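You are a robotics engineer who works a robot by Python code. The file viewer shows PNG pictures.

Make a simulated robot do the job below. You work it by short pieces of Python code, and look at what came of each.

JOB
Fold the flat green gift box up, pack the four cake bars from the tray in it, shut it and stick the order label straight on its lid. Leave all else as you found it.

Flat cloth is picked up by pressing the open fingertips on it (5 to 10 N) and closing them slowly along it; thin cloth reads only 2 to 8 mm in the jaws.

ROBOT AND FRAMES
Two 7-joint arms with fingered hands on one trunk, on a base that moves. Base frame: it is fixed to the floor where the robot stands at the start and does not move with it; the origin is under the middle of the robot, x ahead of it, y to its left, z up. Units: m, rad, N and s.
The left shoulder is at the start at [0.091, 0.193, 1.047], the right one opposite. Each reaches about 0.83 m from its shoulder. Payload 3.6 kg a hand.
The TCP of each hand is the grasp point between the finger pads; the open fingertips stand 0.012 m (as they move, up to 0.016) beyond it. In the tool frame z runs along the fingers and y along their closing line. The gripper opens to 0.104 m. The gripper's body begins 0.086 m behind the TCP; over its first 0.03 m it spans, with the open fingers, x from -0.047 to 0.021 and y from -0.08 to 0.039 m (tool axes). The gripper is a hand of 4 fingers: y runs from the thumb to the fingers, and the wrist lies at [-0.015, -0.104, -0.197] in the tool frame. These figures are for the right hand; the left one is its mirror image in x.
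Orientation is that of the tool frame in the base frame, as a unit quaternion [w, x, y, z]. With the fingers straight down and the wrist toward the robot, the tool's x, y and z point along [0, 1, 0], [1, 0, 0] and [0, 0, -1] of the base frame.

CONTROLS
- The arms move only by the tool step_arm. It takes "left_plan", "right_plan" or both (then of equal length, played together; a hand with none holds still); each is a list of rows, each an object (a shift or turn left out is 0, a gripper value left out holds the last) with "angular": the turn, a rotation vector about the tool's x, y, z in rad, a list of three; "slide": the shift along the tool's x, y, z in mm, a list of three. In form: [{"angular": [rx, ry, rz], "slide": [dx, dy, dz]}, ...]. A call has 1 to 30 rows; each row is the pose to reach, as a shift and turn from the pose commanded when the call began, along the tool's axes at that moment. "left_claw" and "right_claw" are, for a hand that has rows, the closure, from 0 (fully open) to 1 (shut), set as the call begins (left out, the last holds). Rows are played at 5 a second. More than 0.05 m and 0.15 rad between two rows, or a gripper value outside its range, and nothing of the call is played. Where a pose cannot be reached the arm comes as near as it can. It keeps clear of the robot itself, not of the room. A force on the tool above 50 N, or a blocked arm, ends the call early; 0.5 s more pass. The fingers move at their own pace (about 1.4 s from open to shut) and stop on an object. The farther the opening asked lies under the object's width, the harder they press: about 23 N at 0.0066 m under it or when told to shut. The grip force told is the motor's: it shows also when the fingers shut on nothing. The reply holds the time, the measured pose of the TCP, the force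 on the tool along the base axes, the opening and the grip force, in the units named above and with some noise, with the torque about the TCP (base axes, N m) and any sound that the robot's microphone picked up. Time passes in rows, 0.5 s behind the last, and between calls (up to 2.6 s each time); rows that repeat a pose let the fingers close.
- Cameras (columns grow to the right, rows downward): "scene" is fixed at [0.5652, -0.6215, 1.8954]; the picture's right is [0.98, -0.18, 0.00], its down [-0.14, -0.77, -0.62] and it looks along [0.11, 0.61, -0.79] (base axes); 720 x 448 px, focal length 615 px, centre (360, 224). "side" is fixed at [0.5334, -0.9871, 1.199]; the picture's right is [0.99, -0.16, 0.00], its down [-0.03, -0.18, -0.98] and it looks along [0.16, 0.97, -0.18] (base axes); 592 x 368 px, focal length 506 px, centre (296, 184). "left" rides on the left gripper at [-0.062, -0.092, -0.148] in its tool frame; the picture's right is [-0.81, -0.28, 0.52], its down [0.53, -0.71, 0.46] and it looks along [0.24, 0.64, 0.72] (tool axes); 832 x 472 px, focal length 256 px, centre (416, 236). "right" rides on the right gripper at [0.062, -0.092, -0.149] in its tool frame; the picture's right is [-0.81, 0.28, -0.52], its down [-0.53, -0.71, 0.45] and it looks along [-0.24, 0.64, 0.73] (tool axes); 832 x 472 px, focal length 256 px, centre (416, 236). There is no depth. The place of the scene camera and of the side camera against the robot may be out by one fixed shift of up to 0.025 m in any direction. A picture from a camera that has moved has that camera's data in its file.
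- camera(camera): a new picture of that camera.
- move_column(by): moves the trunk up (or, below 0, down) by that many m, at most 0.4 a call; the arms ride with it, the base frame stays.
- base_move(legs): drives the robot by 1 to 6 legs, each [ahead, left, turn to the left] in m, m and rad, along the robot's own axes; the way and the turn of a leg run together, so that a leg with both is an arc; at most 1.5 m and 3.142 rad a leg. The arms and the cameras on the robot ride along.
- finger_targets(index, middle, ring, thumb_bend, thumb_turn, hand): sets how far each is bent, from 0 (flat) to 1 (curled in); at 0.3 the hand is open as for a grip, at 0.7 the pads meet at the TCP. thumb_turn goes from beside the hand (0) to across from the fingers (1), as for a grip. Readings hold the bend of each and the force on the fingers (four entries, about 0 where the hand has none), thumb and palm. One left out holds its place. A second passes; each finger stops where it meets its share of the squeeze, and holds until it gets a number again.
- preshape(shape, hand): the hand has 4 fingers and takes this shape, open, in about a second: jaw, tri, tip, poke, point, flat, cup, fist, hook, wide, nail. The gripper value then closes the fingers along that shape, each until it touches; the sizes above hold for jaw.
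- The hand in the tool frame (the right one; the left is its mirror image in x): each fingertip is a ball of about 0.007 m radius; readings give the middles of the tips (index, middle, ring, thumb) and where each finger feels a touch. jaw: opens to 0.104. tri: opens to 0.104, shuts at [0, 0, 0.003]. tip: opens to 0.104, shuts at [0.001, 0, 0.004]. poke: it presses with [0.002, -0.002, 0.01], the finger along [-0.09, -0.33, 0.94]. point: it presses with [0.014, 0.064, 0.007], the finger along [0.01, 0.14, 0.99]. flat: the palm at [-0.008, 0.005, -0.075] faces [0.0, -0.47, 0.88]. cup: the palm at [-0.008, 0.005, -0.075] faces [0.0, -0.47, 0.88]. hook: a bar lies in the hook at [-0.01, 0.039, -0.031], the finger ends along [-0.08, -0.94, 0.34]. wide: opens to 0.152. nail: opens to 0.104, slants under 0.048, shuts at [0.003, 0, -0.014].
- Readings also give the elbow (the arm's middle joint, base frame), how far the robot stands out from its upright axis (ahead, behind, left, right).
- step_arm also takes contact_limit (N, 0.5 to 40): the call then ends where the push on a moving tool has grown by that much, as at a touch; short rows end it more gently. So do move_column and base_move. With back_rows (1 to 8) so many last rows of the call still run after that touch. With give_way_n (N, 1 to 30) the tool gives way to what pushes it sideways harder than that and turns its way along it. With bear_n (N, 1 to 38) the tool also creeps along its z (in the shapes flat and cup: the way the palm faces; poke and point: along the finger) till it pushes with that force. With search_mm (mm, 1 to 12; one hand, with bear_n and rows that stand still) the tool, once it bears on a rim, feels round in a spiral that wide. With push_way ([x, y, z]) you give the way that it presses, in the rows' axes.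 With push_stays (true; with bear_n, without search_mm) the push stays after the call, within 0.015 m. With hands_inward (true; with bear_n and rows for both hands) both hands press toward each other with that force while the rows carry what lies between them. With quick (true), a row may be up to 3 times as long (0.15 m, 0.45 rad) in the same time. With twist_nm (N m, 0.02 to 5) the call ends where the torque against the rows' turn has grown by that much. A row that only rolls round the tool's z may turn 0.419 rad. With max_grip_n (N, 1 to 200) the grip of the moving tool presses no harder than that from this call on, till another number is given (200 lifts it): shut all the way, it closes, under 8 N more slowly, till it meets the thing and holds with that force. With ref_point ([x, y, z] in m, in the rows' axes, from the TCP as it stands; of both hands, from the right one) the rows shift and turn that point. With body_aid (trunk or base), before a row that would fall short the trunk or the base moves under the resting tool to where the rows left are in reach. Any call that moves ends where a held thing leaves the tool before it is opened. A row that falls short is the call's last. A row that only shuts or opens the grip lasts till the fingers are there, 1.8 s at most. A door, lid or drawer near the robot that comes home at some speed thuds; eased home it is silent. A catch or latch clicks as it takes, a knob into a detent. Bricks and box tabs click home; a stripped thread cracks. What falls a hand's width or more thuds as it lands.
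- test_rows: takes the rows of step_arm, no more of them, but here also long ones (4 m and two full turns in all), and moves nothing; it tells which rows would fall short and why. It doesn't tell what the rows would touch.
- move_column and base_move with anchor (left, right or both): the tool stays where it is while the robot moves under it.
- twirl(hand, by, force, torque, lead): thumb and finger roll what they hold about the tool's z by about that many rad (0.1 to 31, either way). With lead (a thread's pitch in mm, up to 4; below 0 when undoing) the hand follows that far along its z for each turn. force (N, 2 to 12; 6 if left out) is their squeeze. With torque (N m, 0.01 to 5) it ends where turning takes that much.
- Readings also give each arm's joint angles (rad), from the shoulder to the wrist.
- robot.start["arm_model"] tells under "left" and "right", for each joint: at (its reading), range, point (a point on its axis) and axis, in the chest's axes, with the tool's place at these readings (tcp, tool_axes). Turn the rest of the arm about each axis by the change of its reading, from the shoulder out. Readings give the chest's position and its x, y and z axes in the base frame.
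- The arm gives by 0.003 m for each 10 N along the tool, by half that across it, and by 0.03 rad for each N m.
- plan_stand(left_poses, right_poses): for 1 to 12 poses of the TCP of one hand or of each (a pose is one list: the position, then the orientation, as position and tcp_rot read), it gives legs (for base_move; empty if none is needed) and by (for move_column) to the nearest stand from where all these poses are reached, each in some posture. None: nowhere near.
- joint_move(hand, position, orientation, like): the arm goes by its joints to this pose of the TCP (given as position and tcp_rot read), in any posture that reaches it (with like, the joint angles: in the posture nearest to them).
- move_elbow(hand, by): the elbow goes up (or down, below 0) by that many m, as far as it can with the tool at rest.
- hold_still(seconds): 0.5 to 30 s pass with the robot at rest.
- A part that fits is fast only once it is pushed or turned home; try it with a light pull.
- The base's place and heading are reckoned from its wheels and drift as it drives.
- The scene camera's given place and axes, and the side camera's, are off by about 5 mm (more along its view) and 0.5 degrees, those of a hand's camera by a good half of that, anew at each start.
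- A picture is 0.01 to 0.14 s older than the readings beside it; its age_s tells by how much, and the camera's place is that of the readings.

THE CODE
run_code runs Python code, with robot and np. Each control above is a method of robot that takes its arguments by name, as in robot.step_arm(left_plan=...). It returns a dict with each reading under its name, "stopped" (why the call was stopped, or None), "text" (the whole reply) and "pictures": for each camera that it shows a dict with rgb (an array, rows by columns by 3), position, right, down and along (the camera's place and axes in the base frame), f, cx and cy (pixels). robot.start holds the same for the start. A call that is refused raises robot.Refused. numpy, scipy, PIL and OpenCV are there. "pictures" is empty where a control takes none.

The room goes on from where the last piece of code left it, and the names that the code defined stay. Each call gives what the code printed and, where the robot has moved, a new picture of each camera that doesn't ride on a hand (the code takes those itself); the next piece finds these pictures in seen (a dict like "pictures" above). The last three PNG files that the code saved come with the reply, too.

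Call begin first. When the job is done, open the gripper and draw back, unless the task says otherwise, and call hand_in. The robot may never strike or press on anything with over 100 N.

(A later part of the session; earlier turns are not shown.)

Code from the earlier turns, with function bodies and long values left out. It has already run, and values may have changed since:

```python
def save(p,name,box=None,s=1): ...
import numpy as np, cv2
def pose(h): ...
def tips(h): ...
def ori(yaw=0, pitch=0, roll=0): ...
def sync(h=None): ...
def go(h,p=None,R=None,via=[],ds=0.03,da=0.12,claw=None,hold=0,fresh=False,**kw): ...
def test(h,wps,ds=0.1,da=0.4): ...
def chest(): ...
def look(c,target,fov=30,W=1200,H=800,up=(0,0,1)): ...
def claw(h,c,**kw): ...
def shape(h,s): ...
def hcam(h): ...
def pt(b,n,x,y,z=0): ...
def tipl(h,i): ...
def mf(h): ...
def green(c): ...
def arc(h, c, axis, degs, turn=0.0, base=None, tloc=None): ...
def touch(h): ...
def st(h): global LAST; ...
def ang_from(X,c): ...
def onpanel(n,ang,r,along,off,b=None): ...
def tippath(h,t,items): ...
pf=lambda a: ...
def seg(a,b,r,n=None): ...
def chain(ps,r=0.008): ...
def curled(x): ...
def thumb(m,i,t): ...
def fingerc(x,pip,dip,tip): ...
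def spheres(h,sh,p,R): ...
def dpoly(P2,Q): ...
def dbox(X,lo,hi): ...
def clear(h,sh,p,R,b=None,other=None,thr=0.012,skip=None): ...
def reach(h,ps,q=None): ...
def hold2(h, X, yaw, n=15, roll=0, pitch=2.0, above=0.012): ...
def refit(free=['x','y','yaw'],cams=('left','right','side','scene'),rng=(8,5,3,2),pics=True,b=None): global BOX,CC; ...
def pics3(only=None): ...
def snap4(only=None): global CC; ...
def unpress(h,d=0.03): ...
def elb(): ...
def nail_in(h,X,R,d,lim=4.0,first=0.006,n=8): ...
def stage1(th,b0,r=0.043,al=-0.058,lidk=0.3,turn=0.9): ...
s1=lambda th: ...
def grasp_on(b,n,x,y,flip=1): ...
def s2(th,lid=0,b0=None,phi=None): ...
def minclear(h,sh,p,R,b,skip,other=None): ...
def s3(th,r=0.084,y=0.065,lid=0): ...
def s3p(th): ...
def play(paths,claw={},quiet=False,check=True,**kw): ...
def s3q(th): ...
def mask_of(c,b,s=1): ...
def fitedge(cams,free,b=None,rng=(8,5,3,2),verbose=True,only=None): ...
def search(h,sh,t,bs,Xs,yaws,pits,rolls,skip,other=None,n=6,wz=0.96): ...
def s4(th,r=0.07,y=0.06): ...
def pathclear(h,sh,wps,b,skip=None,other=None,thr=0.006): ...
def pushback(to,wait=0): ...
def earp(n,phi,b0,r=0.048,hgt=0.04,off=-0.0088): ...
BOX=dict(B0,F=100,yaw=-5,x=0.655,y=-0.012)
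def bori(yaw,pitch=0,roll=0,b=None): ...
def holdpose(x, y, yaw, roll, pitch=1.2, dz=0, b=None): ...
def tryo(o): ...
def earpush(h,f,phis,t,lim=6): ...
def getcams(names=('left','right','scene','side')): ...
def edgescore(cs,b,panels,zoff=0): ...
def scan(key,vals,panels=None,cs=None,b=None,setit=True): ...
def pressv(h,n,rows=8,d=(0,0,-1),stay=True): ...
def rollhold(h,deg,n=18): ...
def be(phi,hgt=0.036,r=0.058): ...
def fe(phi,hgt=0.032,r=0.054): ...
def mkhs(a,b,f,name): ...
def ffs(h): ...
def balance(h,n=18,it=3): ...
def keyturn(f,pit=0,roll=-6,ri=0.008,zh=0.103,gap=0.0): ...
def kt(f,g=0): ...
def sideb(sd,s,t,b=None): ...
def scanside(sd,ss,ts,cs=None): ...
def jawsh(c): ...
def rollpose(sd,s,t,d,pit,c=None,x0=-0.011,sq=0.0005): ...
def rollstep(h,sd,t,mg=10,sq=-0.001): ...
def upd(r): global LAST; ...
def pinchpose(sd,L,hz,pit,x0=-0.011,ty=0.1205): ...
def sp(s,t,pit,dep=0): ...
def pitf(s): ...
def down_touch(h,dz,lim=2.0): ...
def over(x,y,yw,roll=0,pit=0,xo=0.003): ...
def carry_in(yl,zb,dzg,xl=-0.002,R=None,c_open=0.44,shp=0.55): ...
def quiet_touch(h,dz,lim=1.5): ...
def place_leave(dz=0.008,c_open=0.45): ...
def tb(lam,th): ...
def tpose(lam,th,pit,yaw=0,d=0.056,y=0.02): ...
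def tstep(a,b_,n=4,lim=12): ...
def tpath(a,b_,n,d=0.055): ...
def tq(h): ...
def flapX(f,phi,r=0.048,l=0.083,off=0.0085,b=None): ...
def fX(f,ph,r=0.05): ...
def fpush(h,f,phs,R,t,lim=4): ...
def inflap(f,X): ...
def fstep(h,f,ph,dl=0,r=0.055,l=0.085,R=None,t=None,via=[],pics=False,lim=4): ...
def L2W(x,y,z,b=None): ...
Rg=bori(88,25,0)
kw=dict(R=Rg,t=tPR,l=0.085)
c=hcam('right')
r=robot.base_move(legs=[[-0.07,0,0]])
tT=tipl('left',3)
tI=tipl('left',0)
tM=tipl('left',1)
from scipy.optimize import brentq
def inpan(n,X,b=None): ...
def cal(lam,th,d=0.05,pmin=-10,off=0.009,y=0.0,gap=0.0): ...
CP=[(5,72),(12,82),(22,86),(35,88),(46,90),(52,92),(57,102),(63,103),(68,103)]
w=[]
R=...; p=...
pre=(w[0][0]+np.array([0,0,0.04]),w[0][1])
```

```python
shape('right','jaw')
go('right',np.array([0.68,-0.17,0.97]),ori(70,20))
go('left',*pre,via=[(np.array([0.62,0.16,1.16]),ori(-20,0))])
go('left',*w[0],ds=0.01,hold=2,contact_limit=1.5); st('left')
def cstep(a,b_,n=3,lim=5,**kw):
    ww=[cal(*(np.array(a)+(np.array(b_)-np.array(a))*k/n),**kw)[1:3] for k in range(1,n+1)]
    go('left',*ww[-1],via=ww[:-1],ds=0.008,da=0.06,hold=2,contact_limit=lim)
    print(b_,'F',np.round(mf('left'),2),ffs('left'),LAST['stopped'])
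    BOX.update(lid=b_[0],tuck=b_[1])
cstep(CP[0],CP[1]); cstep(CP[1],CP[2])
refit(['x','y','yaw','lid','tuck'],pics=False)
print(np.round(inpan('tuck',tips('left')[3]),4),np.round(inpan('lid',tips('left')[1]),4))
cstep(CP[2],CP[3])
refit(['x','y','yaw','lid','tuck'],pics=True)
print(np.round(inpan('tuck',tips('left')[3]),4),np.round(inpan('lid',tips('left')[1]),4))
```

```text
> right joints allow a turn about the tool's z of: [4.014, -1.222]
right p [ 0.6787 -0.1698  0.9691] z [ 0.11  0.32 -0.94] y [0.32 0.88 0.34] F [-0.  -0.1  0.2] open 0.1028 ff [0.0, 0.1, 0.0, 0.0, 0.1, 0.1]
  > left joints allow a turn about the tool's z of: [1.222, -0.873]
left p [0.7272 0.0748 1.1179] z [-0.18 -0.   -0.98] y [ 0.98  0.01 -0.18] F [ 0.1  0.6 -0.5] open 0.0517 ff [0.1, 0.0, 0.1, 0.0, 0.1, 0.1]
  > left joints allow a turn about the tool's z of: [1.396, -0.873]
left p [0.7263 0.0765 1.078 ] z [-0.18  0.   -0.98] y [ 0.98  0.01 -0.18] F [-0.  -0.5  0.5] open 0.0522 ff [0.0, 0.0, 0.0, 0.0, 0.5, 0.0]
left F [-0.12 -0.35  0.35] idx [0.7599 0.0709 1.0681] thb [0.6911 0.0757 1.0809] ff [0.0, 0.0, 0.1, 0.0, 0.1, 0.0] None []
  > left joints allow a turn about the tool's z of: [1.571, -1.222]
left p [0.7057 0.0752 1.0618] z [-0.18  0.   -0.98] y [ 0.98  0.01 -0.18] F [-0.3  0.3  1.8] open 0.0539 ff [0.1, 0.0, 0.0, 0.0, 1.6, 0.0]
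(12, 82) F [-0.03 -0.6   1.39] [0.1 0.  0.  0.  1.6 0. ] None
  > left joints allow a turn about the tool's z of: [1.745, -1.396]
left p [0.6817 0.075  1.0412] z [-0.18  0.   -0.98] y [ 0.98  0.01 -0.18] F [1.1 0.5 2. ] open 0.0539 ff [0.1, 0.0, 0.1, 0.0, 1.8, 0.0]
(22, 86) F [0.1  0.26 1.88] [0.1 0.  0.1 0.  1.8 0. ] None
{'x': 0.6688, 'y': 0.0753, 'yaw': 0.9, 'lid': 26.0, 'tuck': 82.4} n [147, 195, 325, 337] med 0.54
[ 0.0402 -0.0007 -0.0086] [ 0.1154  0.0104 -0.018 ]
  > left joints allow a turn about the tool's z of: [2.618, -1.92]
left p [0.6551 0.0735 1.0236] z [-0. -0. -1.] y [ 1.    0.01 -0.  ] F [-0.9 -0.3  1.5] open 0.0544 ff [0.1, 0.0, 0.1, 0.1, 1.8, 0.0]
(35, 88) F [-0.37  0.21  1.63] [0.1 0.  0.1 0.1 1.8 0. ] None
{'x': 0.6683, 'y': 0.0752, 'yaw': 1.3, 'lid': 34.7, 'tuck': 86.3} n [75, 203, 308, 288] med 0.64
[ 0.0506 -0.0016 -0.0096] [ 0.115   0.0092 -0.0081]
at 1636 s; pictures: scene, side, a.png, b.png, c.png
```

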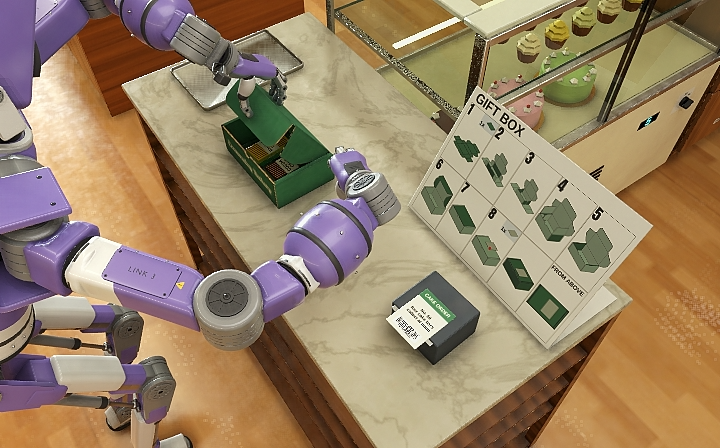

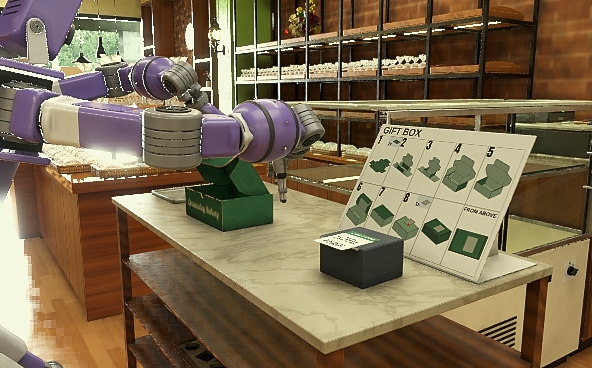

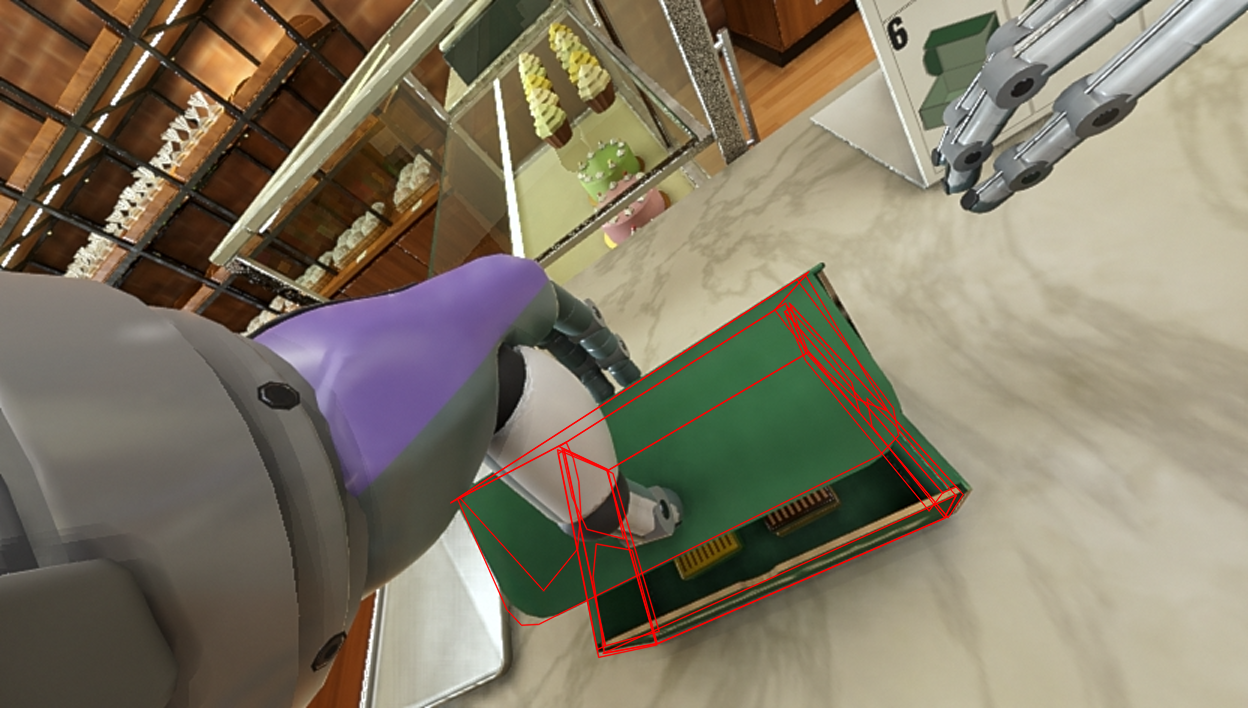

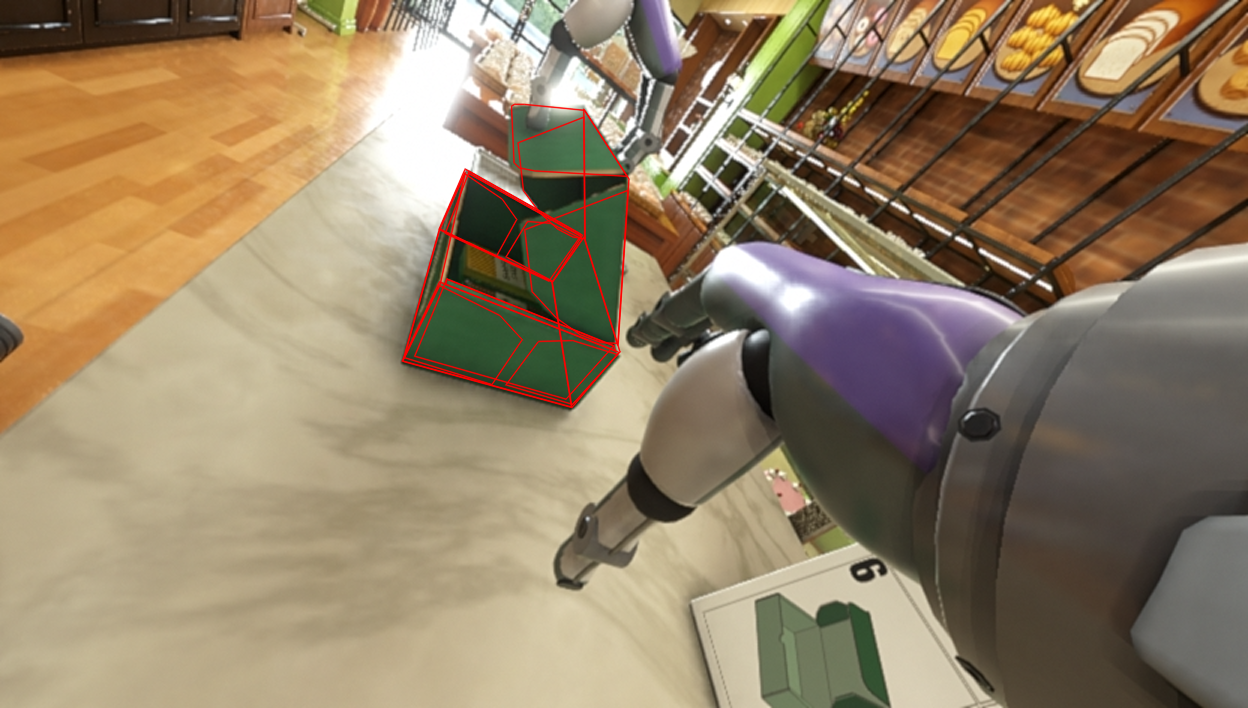

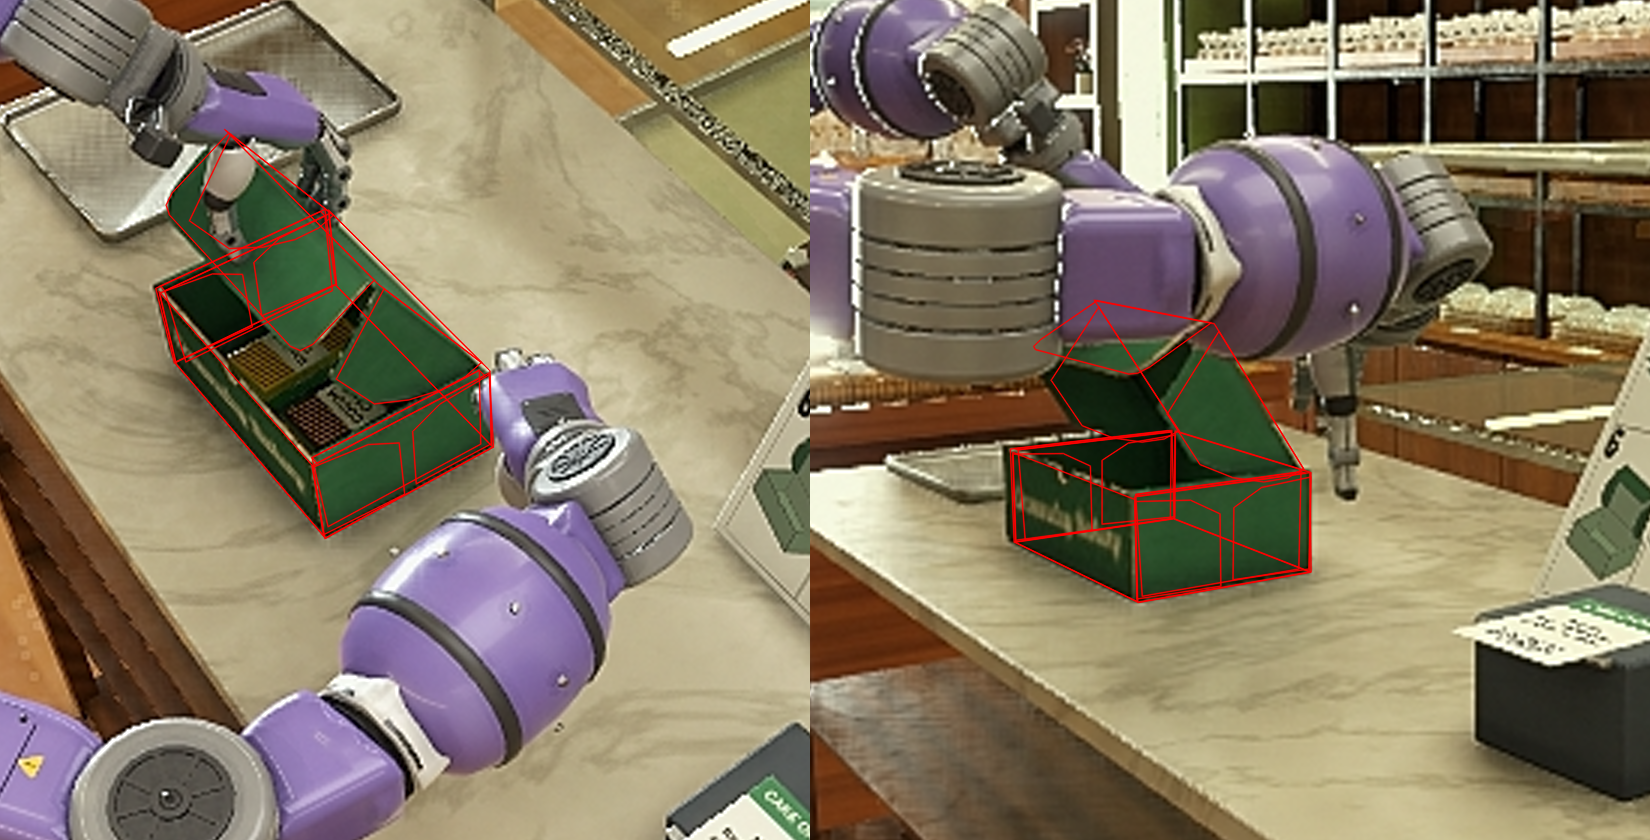

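```python
cstep(CP[3],CP[4]); cstep(CP[4],CP[5])
refit(['x','y','yaw','lid','tuck'],pics=True)
print(np.round(inpan('tuck',tips('left')[3]),4),np.round(inpan('lid',tips('left')[1]),4))
pl,Rl=pose('left'); tIR=tipl('right',0); print(tIR)
for yaw in [45,60,75]:
  for pit in [0,15]:
    R=bori(yaw,pit); X=pt(BOX,'B',0.055,-0.075,-0.009); p=X-R@tIR
    wr=p+R@np.array([-0.015,-0.104,-0.197])
    print(yaw,pit,np.round(X,3),round(np.linalg.norm(wr-chest()[0]-np.array([0.018,-0.193,-0.01])),3),clear('right','jaw',p,R,BOX,other=('left','jawc',pl,Rl),thr=0.012))
```

```text
> left joints allow a turn about the tool's z of: [4.014, -1.745]
left p [0.6386 0.0747 1.002 ] z [ 0.2   0.   -0.98] y [0.98 0.02 0.2 ] F [ 0.4 -0.2  1.8] open 0.0519 ff [1.6, 0.7, 0.9, 0.1, 2.4, 0.0]
(46, 90) F [-0.77  0.12  2.41] [1.6 0.7 0.9 0.1 2.4 0. ] None
  > left joints allow a turn about the tool's z of: [1.222, -1.396]
left p [0.6317 0.074  0.9907] z [ 0.31  0.   -0.95] y [0.95 0.02 0.31] F [-1.7 -0.8  1.6] open 0.0508 ff [0.6, 0.5, 0.0, 0.1, 2.1, 0.1]
(52, 92) F [-1.15 -0.87  2.82] [0.6 0.5 0.  0.1 2.1 0.1] None
{'x': 0.6688, 'y': 0.0736, 'yaw': 0.9, 'lid': 52.9, 'tuck': 88.3} n [165, 186, 346, 251] med 0.6
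[ 0.0463  0.001  -0.0078] [ 0.1127  0.0121 -0.0096]
[0.0058 0.0574 0.0033]
45 0 [0.754 0.    0.896] 0.486 {'B': (-6, [6, 50, -22]), 'lid': (-6, [6, 50, -22]), 'fR': (10, [6, 48, -28])}
45 15 [0.754 0.    0.896] 0.464 {'B': (-9, [6, 52, -16]), 'lid': (-9, [6, 48, -28]), 'rR': (8, [6, 46, -34]), 'iR': (8, [6, 46, -34]), 'fR': (0, [6, 44, -40])}
60 0 [0.754 0.    0.896] 0.524 {'B': (-5, [6, 50, -22]), 'lid': (-5, [6, 50, -22]), 'fR': (9, [6, 48, -28])}
60 15 [0.754 0.    0.896] 0.513 {'B': (-9, [6, 50, -22]), 'lid': (-9, [6, 50, -22]), 'eBR': (11, [6, 48, -28]), 'sR': (10, [6, 46, -34]), 'rR': (5, [6, 46, -34]), 'iR': (5, [6, 46, -34]), 'fR': (-1, [6, 46, -34])}
75 0 [0.754 0.    0.896] 0.565 {'B': (-4, [6, 50, -22]), 'lid': (-4, [6, 50, -22]), 'fR': (9, [6, 48, -28])}
75 15 [0.754 0.    0.896] 0.566 {'B': (-6, [6, 50, -22]), 'lid': (-6, [6, 50, -22]), 'eBR': (9, [6, 48, -28]), 'sR': (9, [6, 46, -34]), 'rR': (6, [6, 46, -34]), 'iR': (6, [6, 46, -34]), 'fR': (0, [6, 48, -28])}
at 1639 s; pictures: scene, side, a.png, b.png, c.png
```

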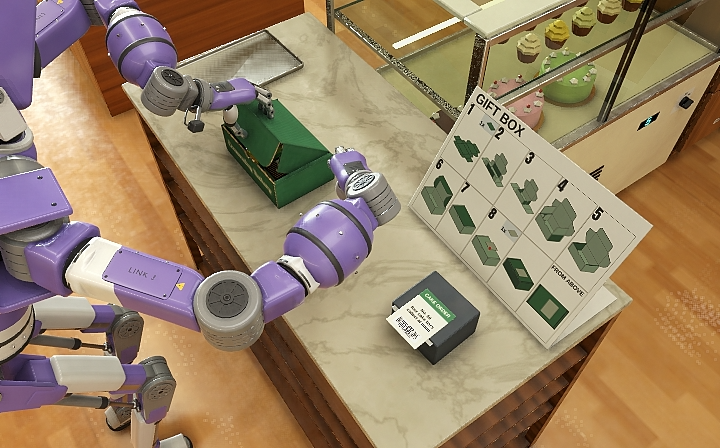

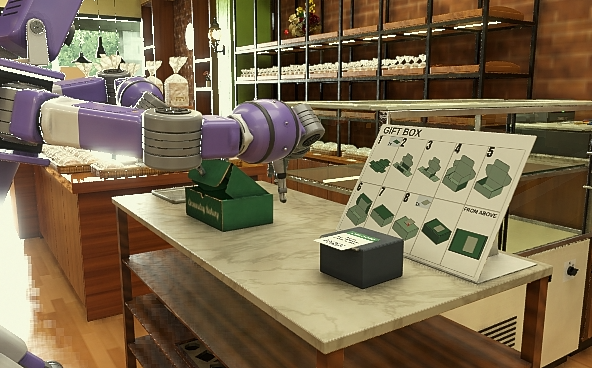

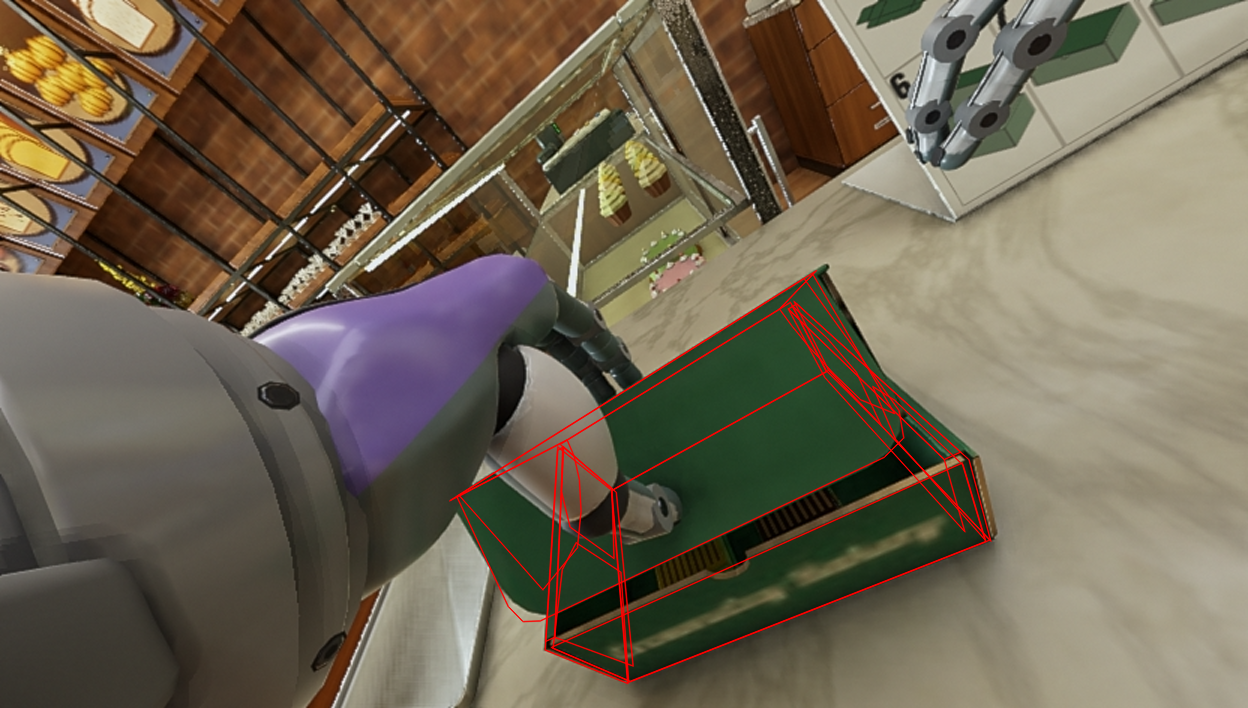

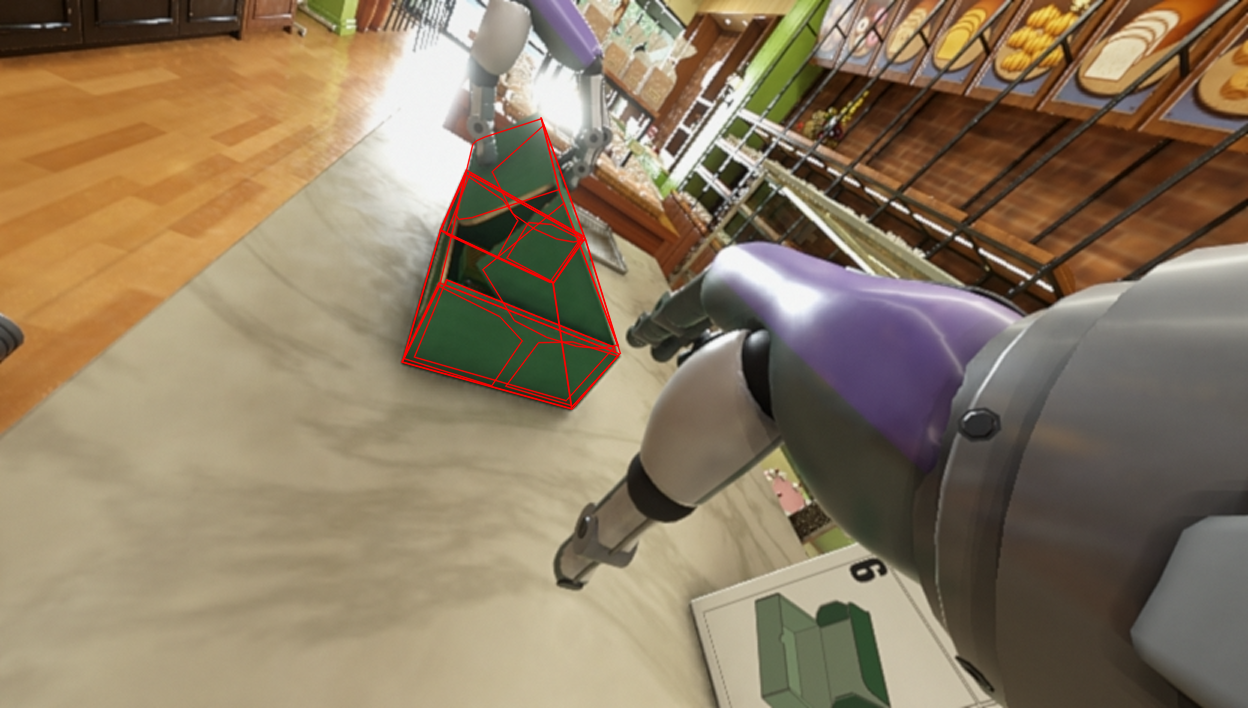

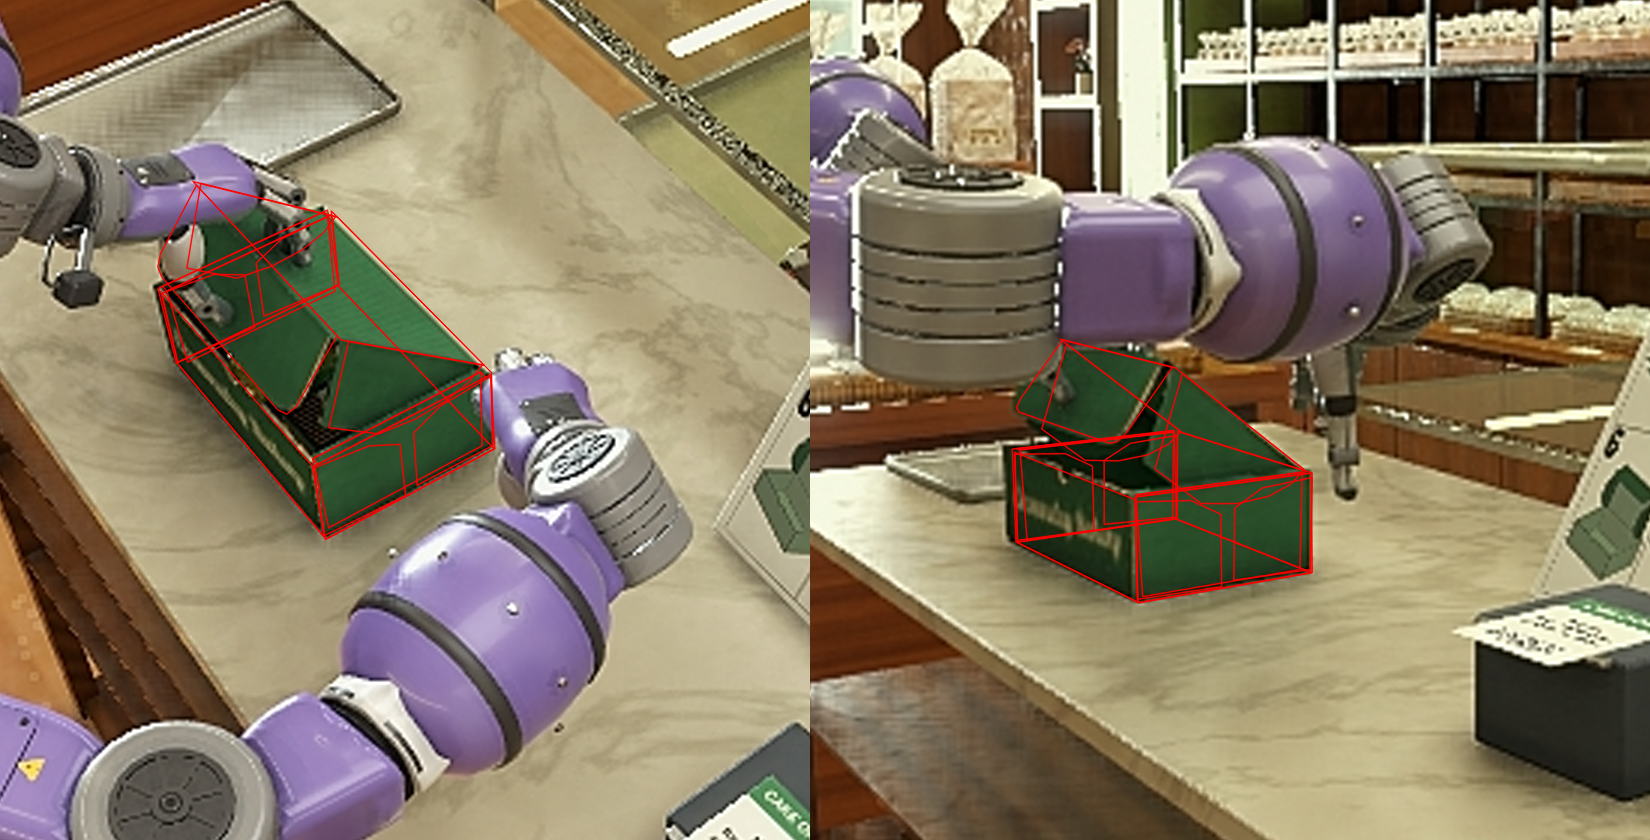

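```python
R=bori(58,-8); X=pt(BOX,'B',0.058,-0.07,-0.0135); p=X-R@tIR
print(clear('right','jaw',p,R,BOX,other=('left','jawc',pl,Rl),thr=0.012))
w=[(p+np.array([0.0,-0.03,0.06]),R),(p+np.array([0.012,0,0.03]),R),(p+np.array([0.012,0,0.0]),R)]
print(pathclear('right','jaw',[pose('right')]+w,BOX,thr=0.012,other=('left','jawc',pl,Rl))); print(test('right',w))
go('right',*w[-1],via=w[:-1])
go('right',p+np.array([-0.002,0,0]),R,ds=0.003,contact_limit=0.8,hold=2); st('right')
refit(['x','y','yaw','lid','tuck'],pics=True)
```

```text
{'B': (1, [6, 52, -16]), 'lid': (1, [6, 52, -16])}
{}
every row is in reach
right fingertips at the last pose, as now bent (base frame): [[0.677, 0.371, 0.898], [0.694, 0.371, 0.897], [0.71, 0.37, 0.901], [0.671, 0.255, 0.916]]
  > right joints allow a turn about the tool's z of: [2.094, -0.349]
right p [ 0.7451 -0.0476  0.9088] z [-0.07 -0.12 -0.99] y [ 0.51  0.85 -0.14] F [-0.4 -0.1  0.4] open 0.1028 ff [0.0, 0.0, 0.2, 0.0, 0.1, 0.0]
STOPPED: stopped in row 7 (right hand): the force on the tool changed by as much as was asked; the commanded pose now lies on the row's line, as far along as the tool got
  > right joints allow a turn about the tool's z of: [1.745, -0.524]
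  > stopped in row 7 (right hand): the force on the tool changed by as much as was asked; the commanded pose now lies on the row's line, as far along as the tool got
right p [ 0.7313 -0.0474  0.9095] z [-0.07 -0.12 -0.99] y [ 0.51  0.85 -0.14] F [ 0.5 -0.2  0. ] open 0.1032 ff [0.3, 0.0, 0.0, 0.0, 0.1, 0.0]
right F [0.53 0.31 0.73] idx [0.7539 0.0033 0.8985] thb [ 0.7007 -0.0982  0.9158] ff [1.6, 0.0, 0.0, 0.0, 0.1, 0.0] right_touch: [[0.0125, 0.0439, -0.0156], -, -, -] []
{'x': 0.6685, 'y': 0.0708, 'yaw': 0.9, 'lid': 53.1, 'tuck': 91.5} n [163, 147, 328, 79] med 0.49
at 1644 s; pictures: scene, side, a.png, b.png, c.png
```

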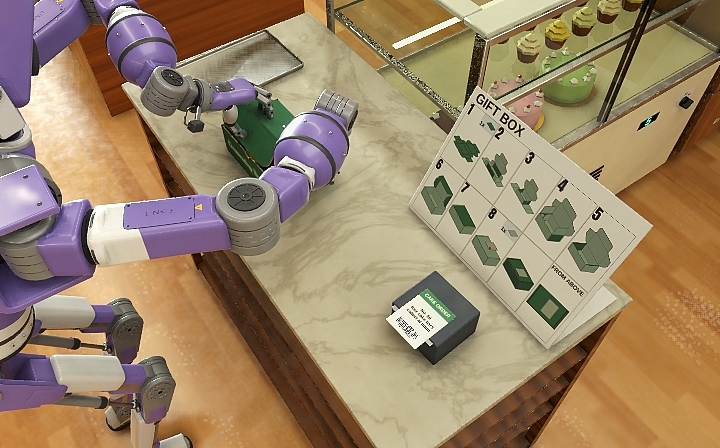

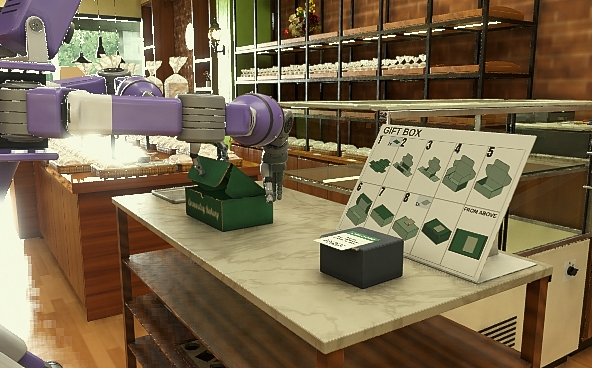

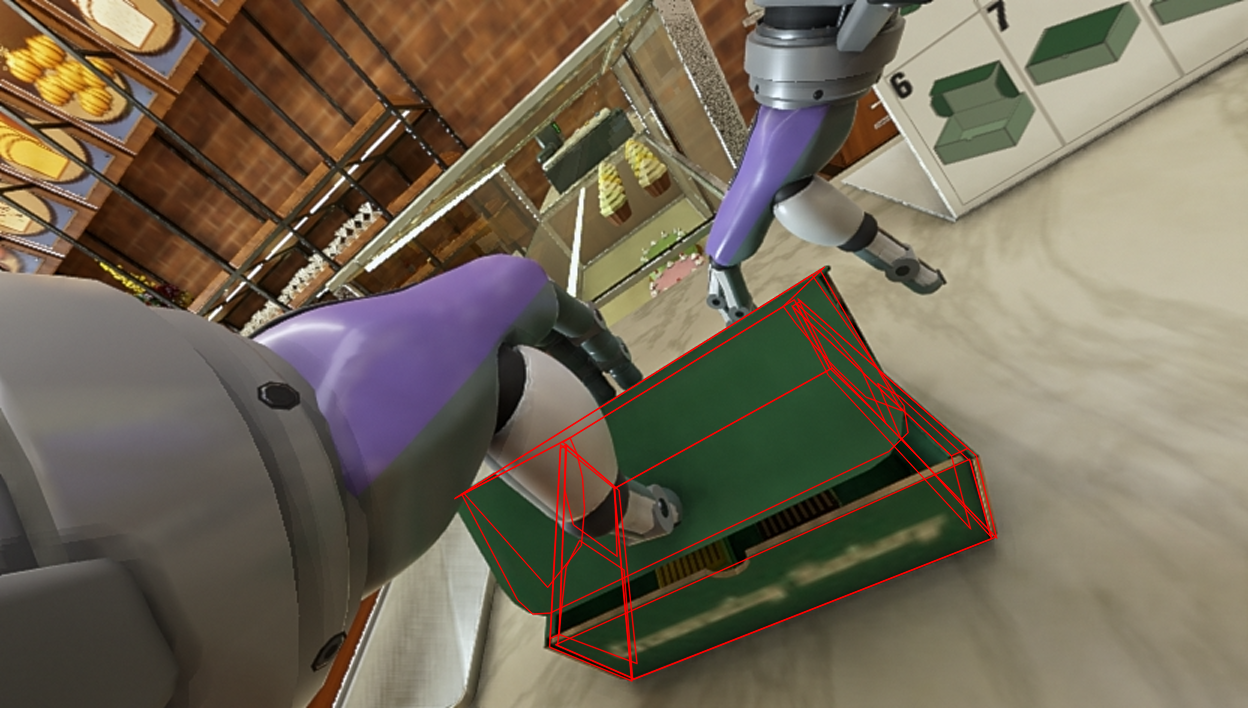

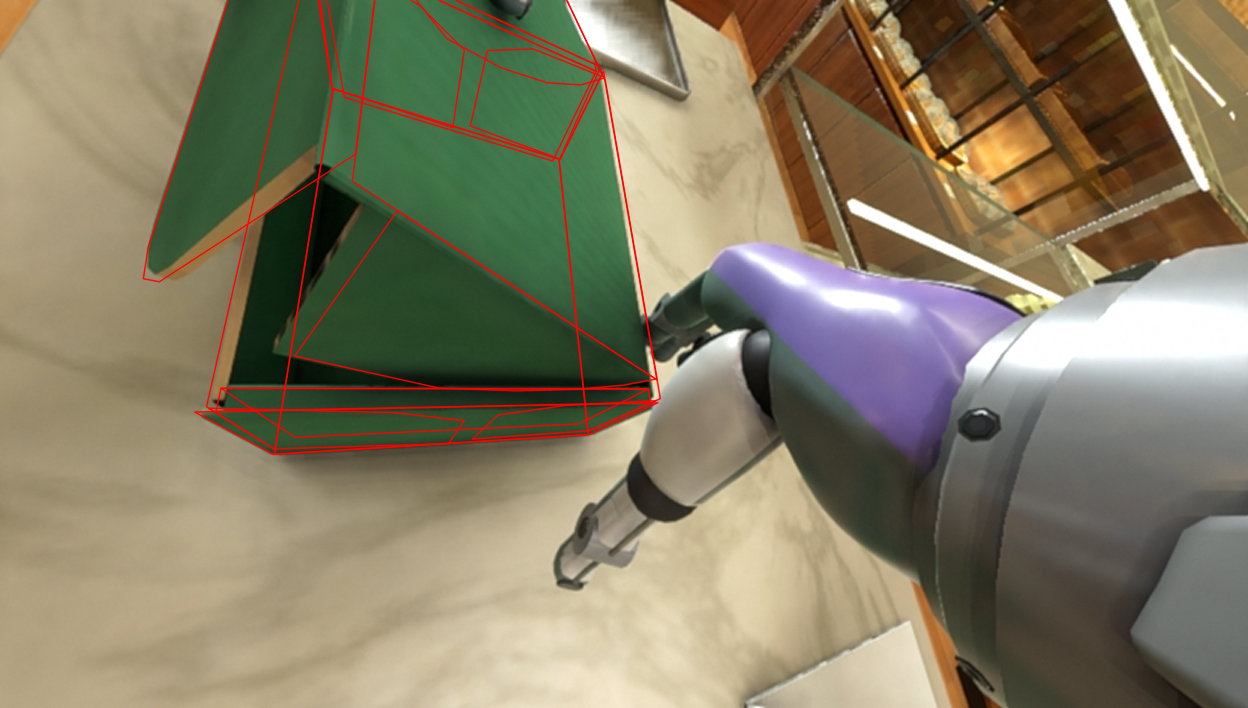

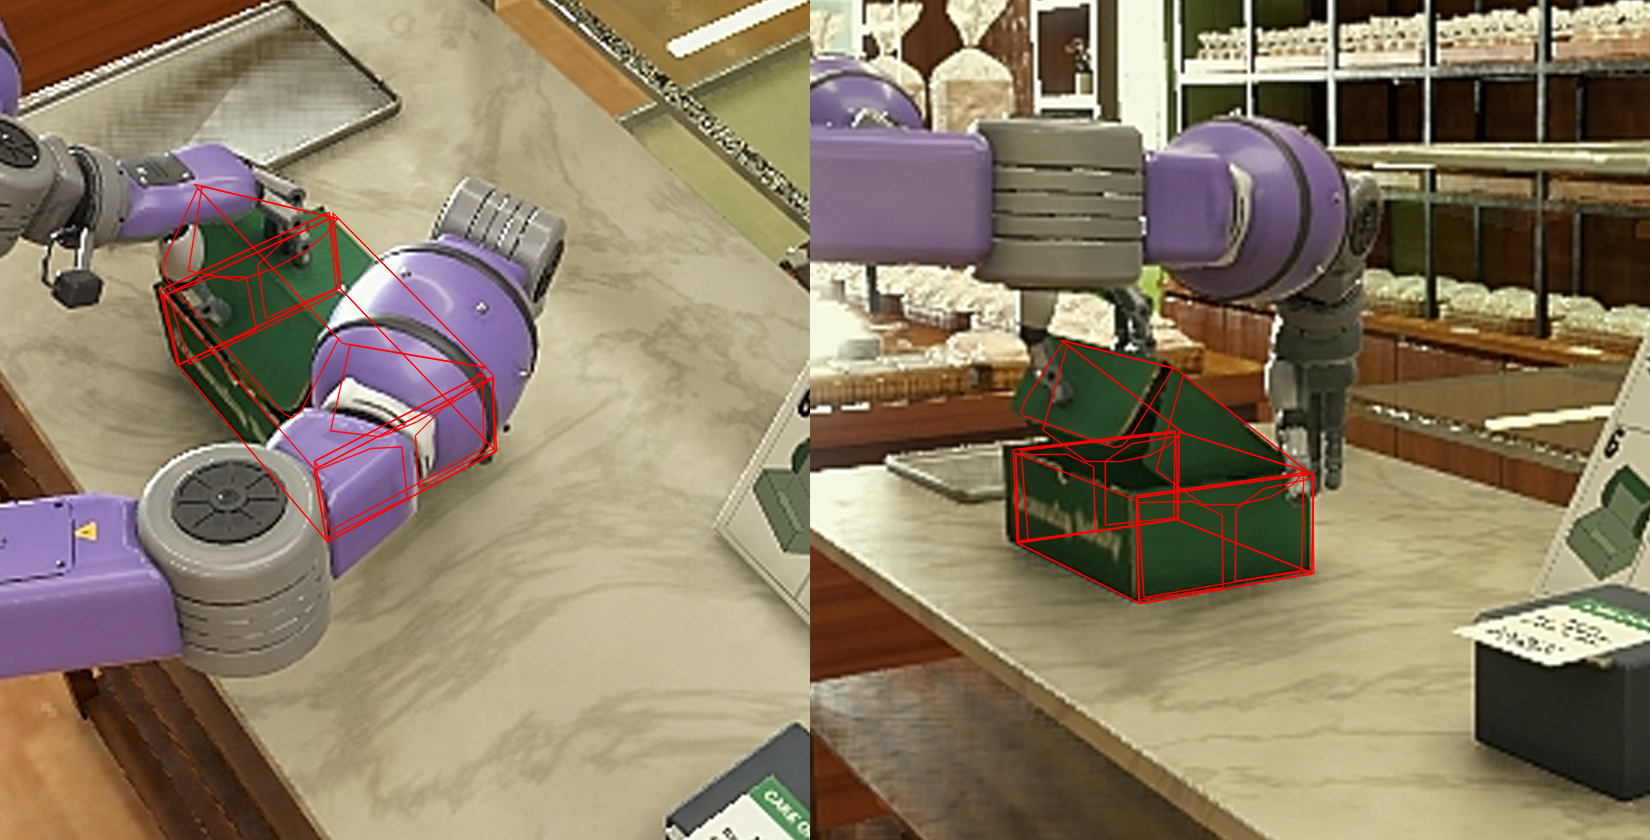

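```python
import cv2
from PIL import Image, ImageDraw
def projv(c,P):
    D=P-c['position']; z=D@c['along']; return c['cx']+c['f']*(D@c['right'])/z, c['cy']+c['f']*(D@c['down'])/z
def prof(c,yl=-0.095,x0=-0.11,x1=0.09,z0=0.03,z1=0.18,res=0.00018,name='a.png',b=None):
    b=BOX if b is None else b
    xs=np.arange(x0,x1,res); zs=np.arange(z1,z0,-res); Xg,Zg=np.meshgrid(xs,zs)
    o=pt(b,'bot',0,0,0); ex=pt(b,'bot',1,0,0)-o; ey=pt(b,'bot',0,1,0)-o
    P=o+Xg[...,None]*ex+yl*ey+Zg[...,None]*np.array([0,0,1.])
    u,v=projv(c,P)
    im=cv2.remap(np.asarray(c['rgb']),u.astype(np.float32),v.astype(np.float32),cv2.INTER_CUBIC)
    im=(255*(im/255.)**0.7).astype(np.uint8)
    I=Image.fromarray(im); d=ImageDraw.Draw(I,'RGBA')
    for x in np.arange(np.ceil(x0*100)/100,x1,0.01):
        d.line([((x-x0)/res,0),((x-x0)/res,I.size[1])],fill=(255,255,0,60)); d.text(((x-x0)/res+2,2),'%d'%round(x*1000),fill=(255,0,0))
    for z in np.arange(np.ceil(z0*100)/100,z1,0.01):
        d.line([(0,(z1-z)/res),(I.size[0],(z1-z)/res)],fill=(255,255,0,60)); d.text((2,(z1-z)/res),'%d'%round(z*1000),fill=(255,0,0))
    pts=[pt(b,'B',0,0,0),pt(b,'lid',0,0,0),pt(b,'tuck',0,0,0),pt(b,'tuck',0.07,0,0)]
    d.line([(((q-o)@ex-x0)/res,(z1-(q-o)[2])/res) for q in pts],fill=(255,0,0,255))
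    pts=[pt(b,'F',0,0,0),pt(b,'F',0.0755,0,0)]
    d.line([(((q-o)@ex-x0)/res,(z1-(q-o)[2])/res) for q in pts],fill=(255,0,0,255))
    I.save(name)
BOX.update(x=0.6685,y=0.0745,yaw=0.9)
c=hcam('right'); print(c['position']); prof(c)
```

```text
[ 0.6449 -0.0753  1.0597]
at 1644 s; pictures: a.png
```

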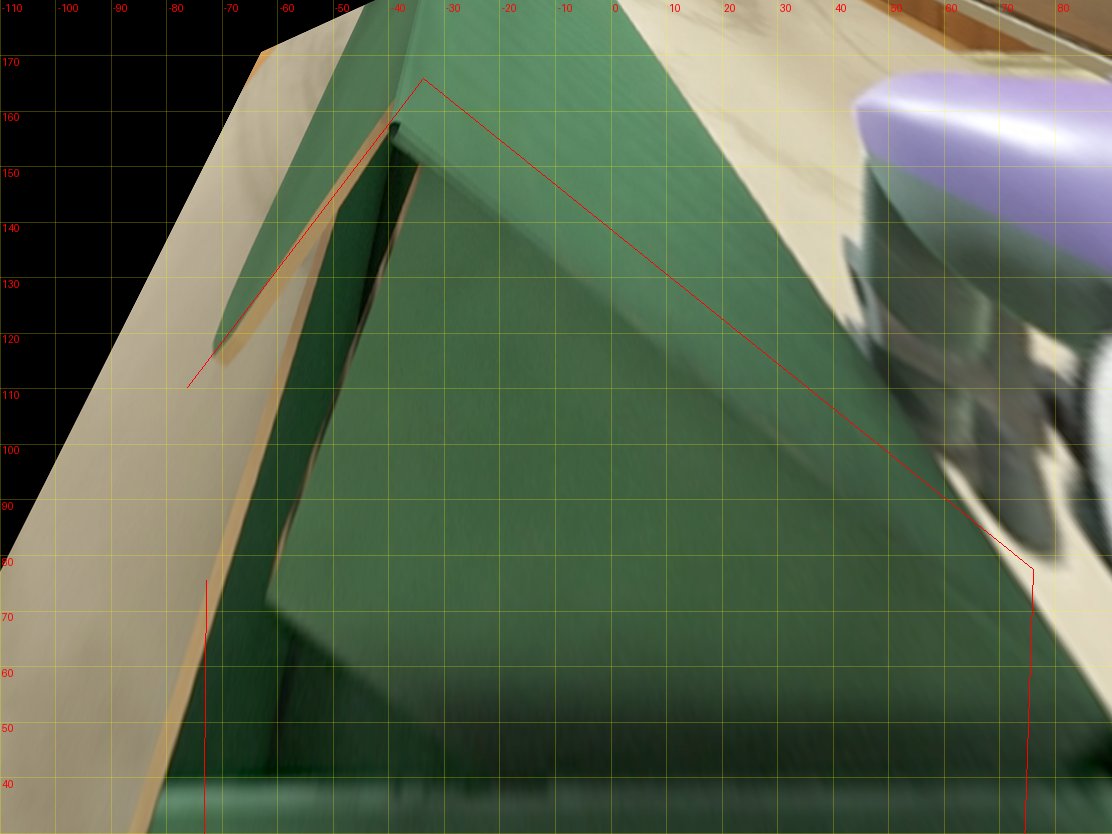

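```python
BOX.update(x=0.6685,y=0.0745,yaw=0.9,lid=52,tuck=92)
cstep((52,92),(56,103),n=4); print('R',np.round(mf('right'),2),ffs('right'))
refit(['x','yaw','lid','tuck'],pics=True)
print(np.round(inpan('tuck',tips('left')[3]),4),np.round(inpan('lid',tips('left')[1]),4))
print(np.round(inpan('F',pt(BOX,'tuck',0.07,0,0)),4))
prof(hcam('right'),name='c.png')
```

```text
> left joints allow a turn about the tool's z of: [1.396, -1.396]
left p [0.632  0.0726 0.9768] z [ 0.38 -0.   -0.92] y [0.92 0.01 0.38] F [-2.3 -2.   1.5] open 0.0512 ff [0.3, 0.2, 0.1, 0.0, 2.7, 0.1]
(56, 103) F [-1.97  0.03  2.02] [0.3 0.2 0.1 0.  2.7 0.1] None
R [0.72 0.41 0.21] [1.4 0.  0.  0.  0.  0. ]
{'x': 0.6717, 'yaw': 0.7, 'lid': 58.0, 'tuck': 97.0} n [141, 68, 304, 83] med 0.5
[ 0.0471 -0.0014 -0.0112] [ 0.1075  0.0095 -0.0083]
[ 0.0937 -0.      0.0001]
at 1645 s; pictures: scene, side, a.png, b.png, c.png
```

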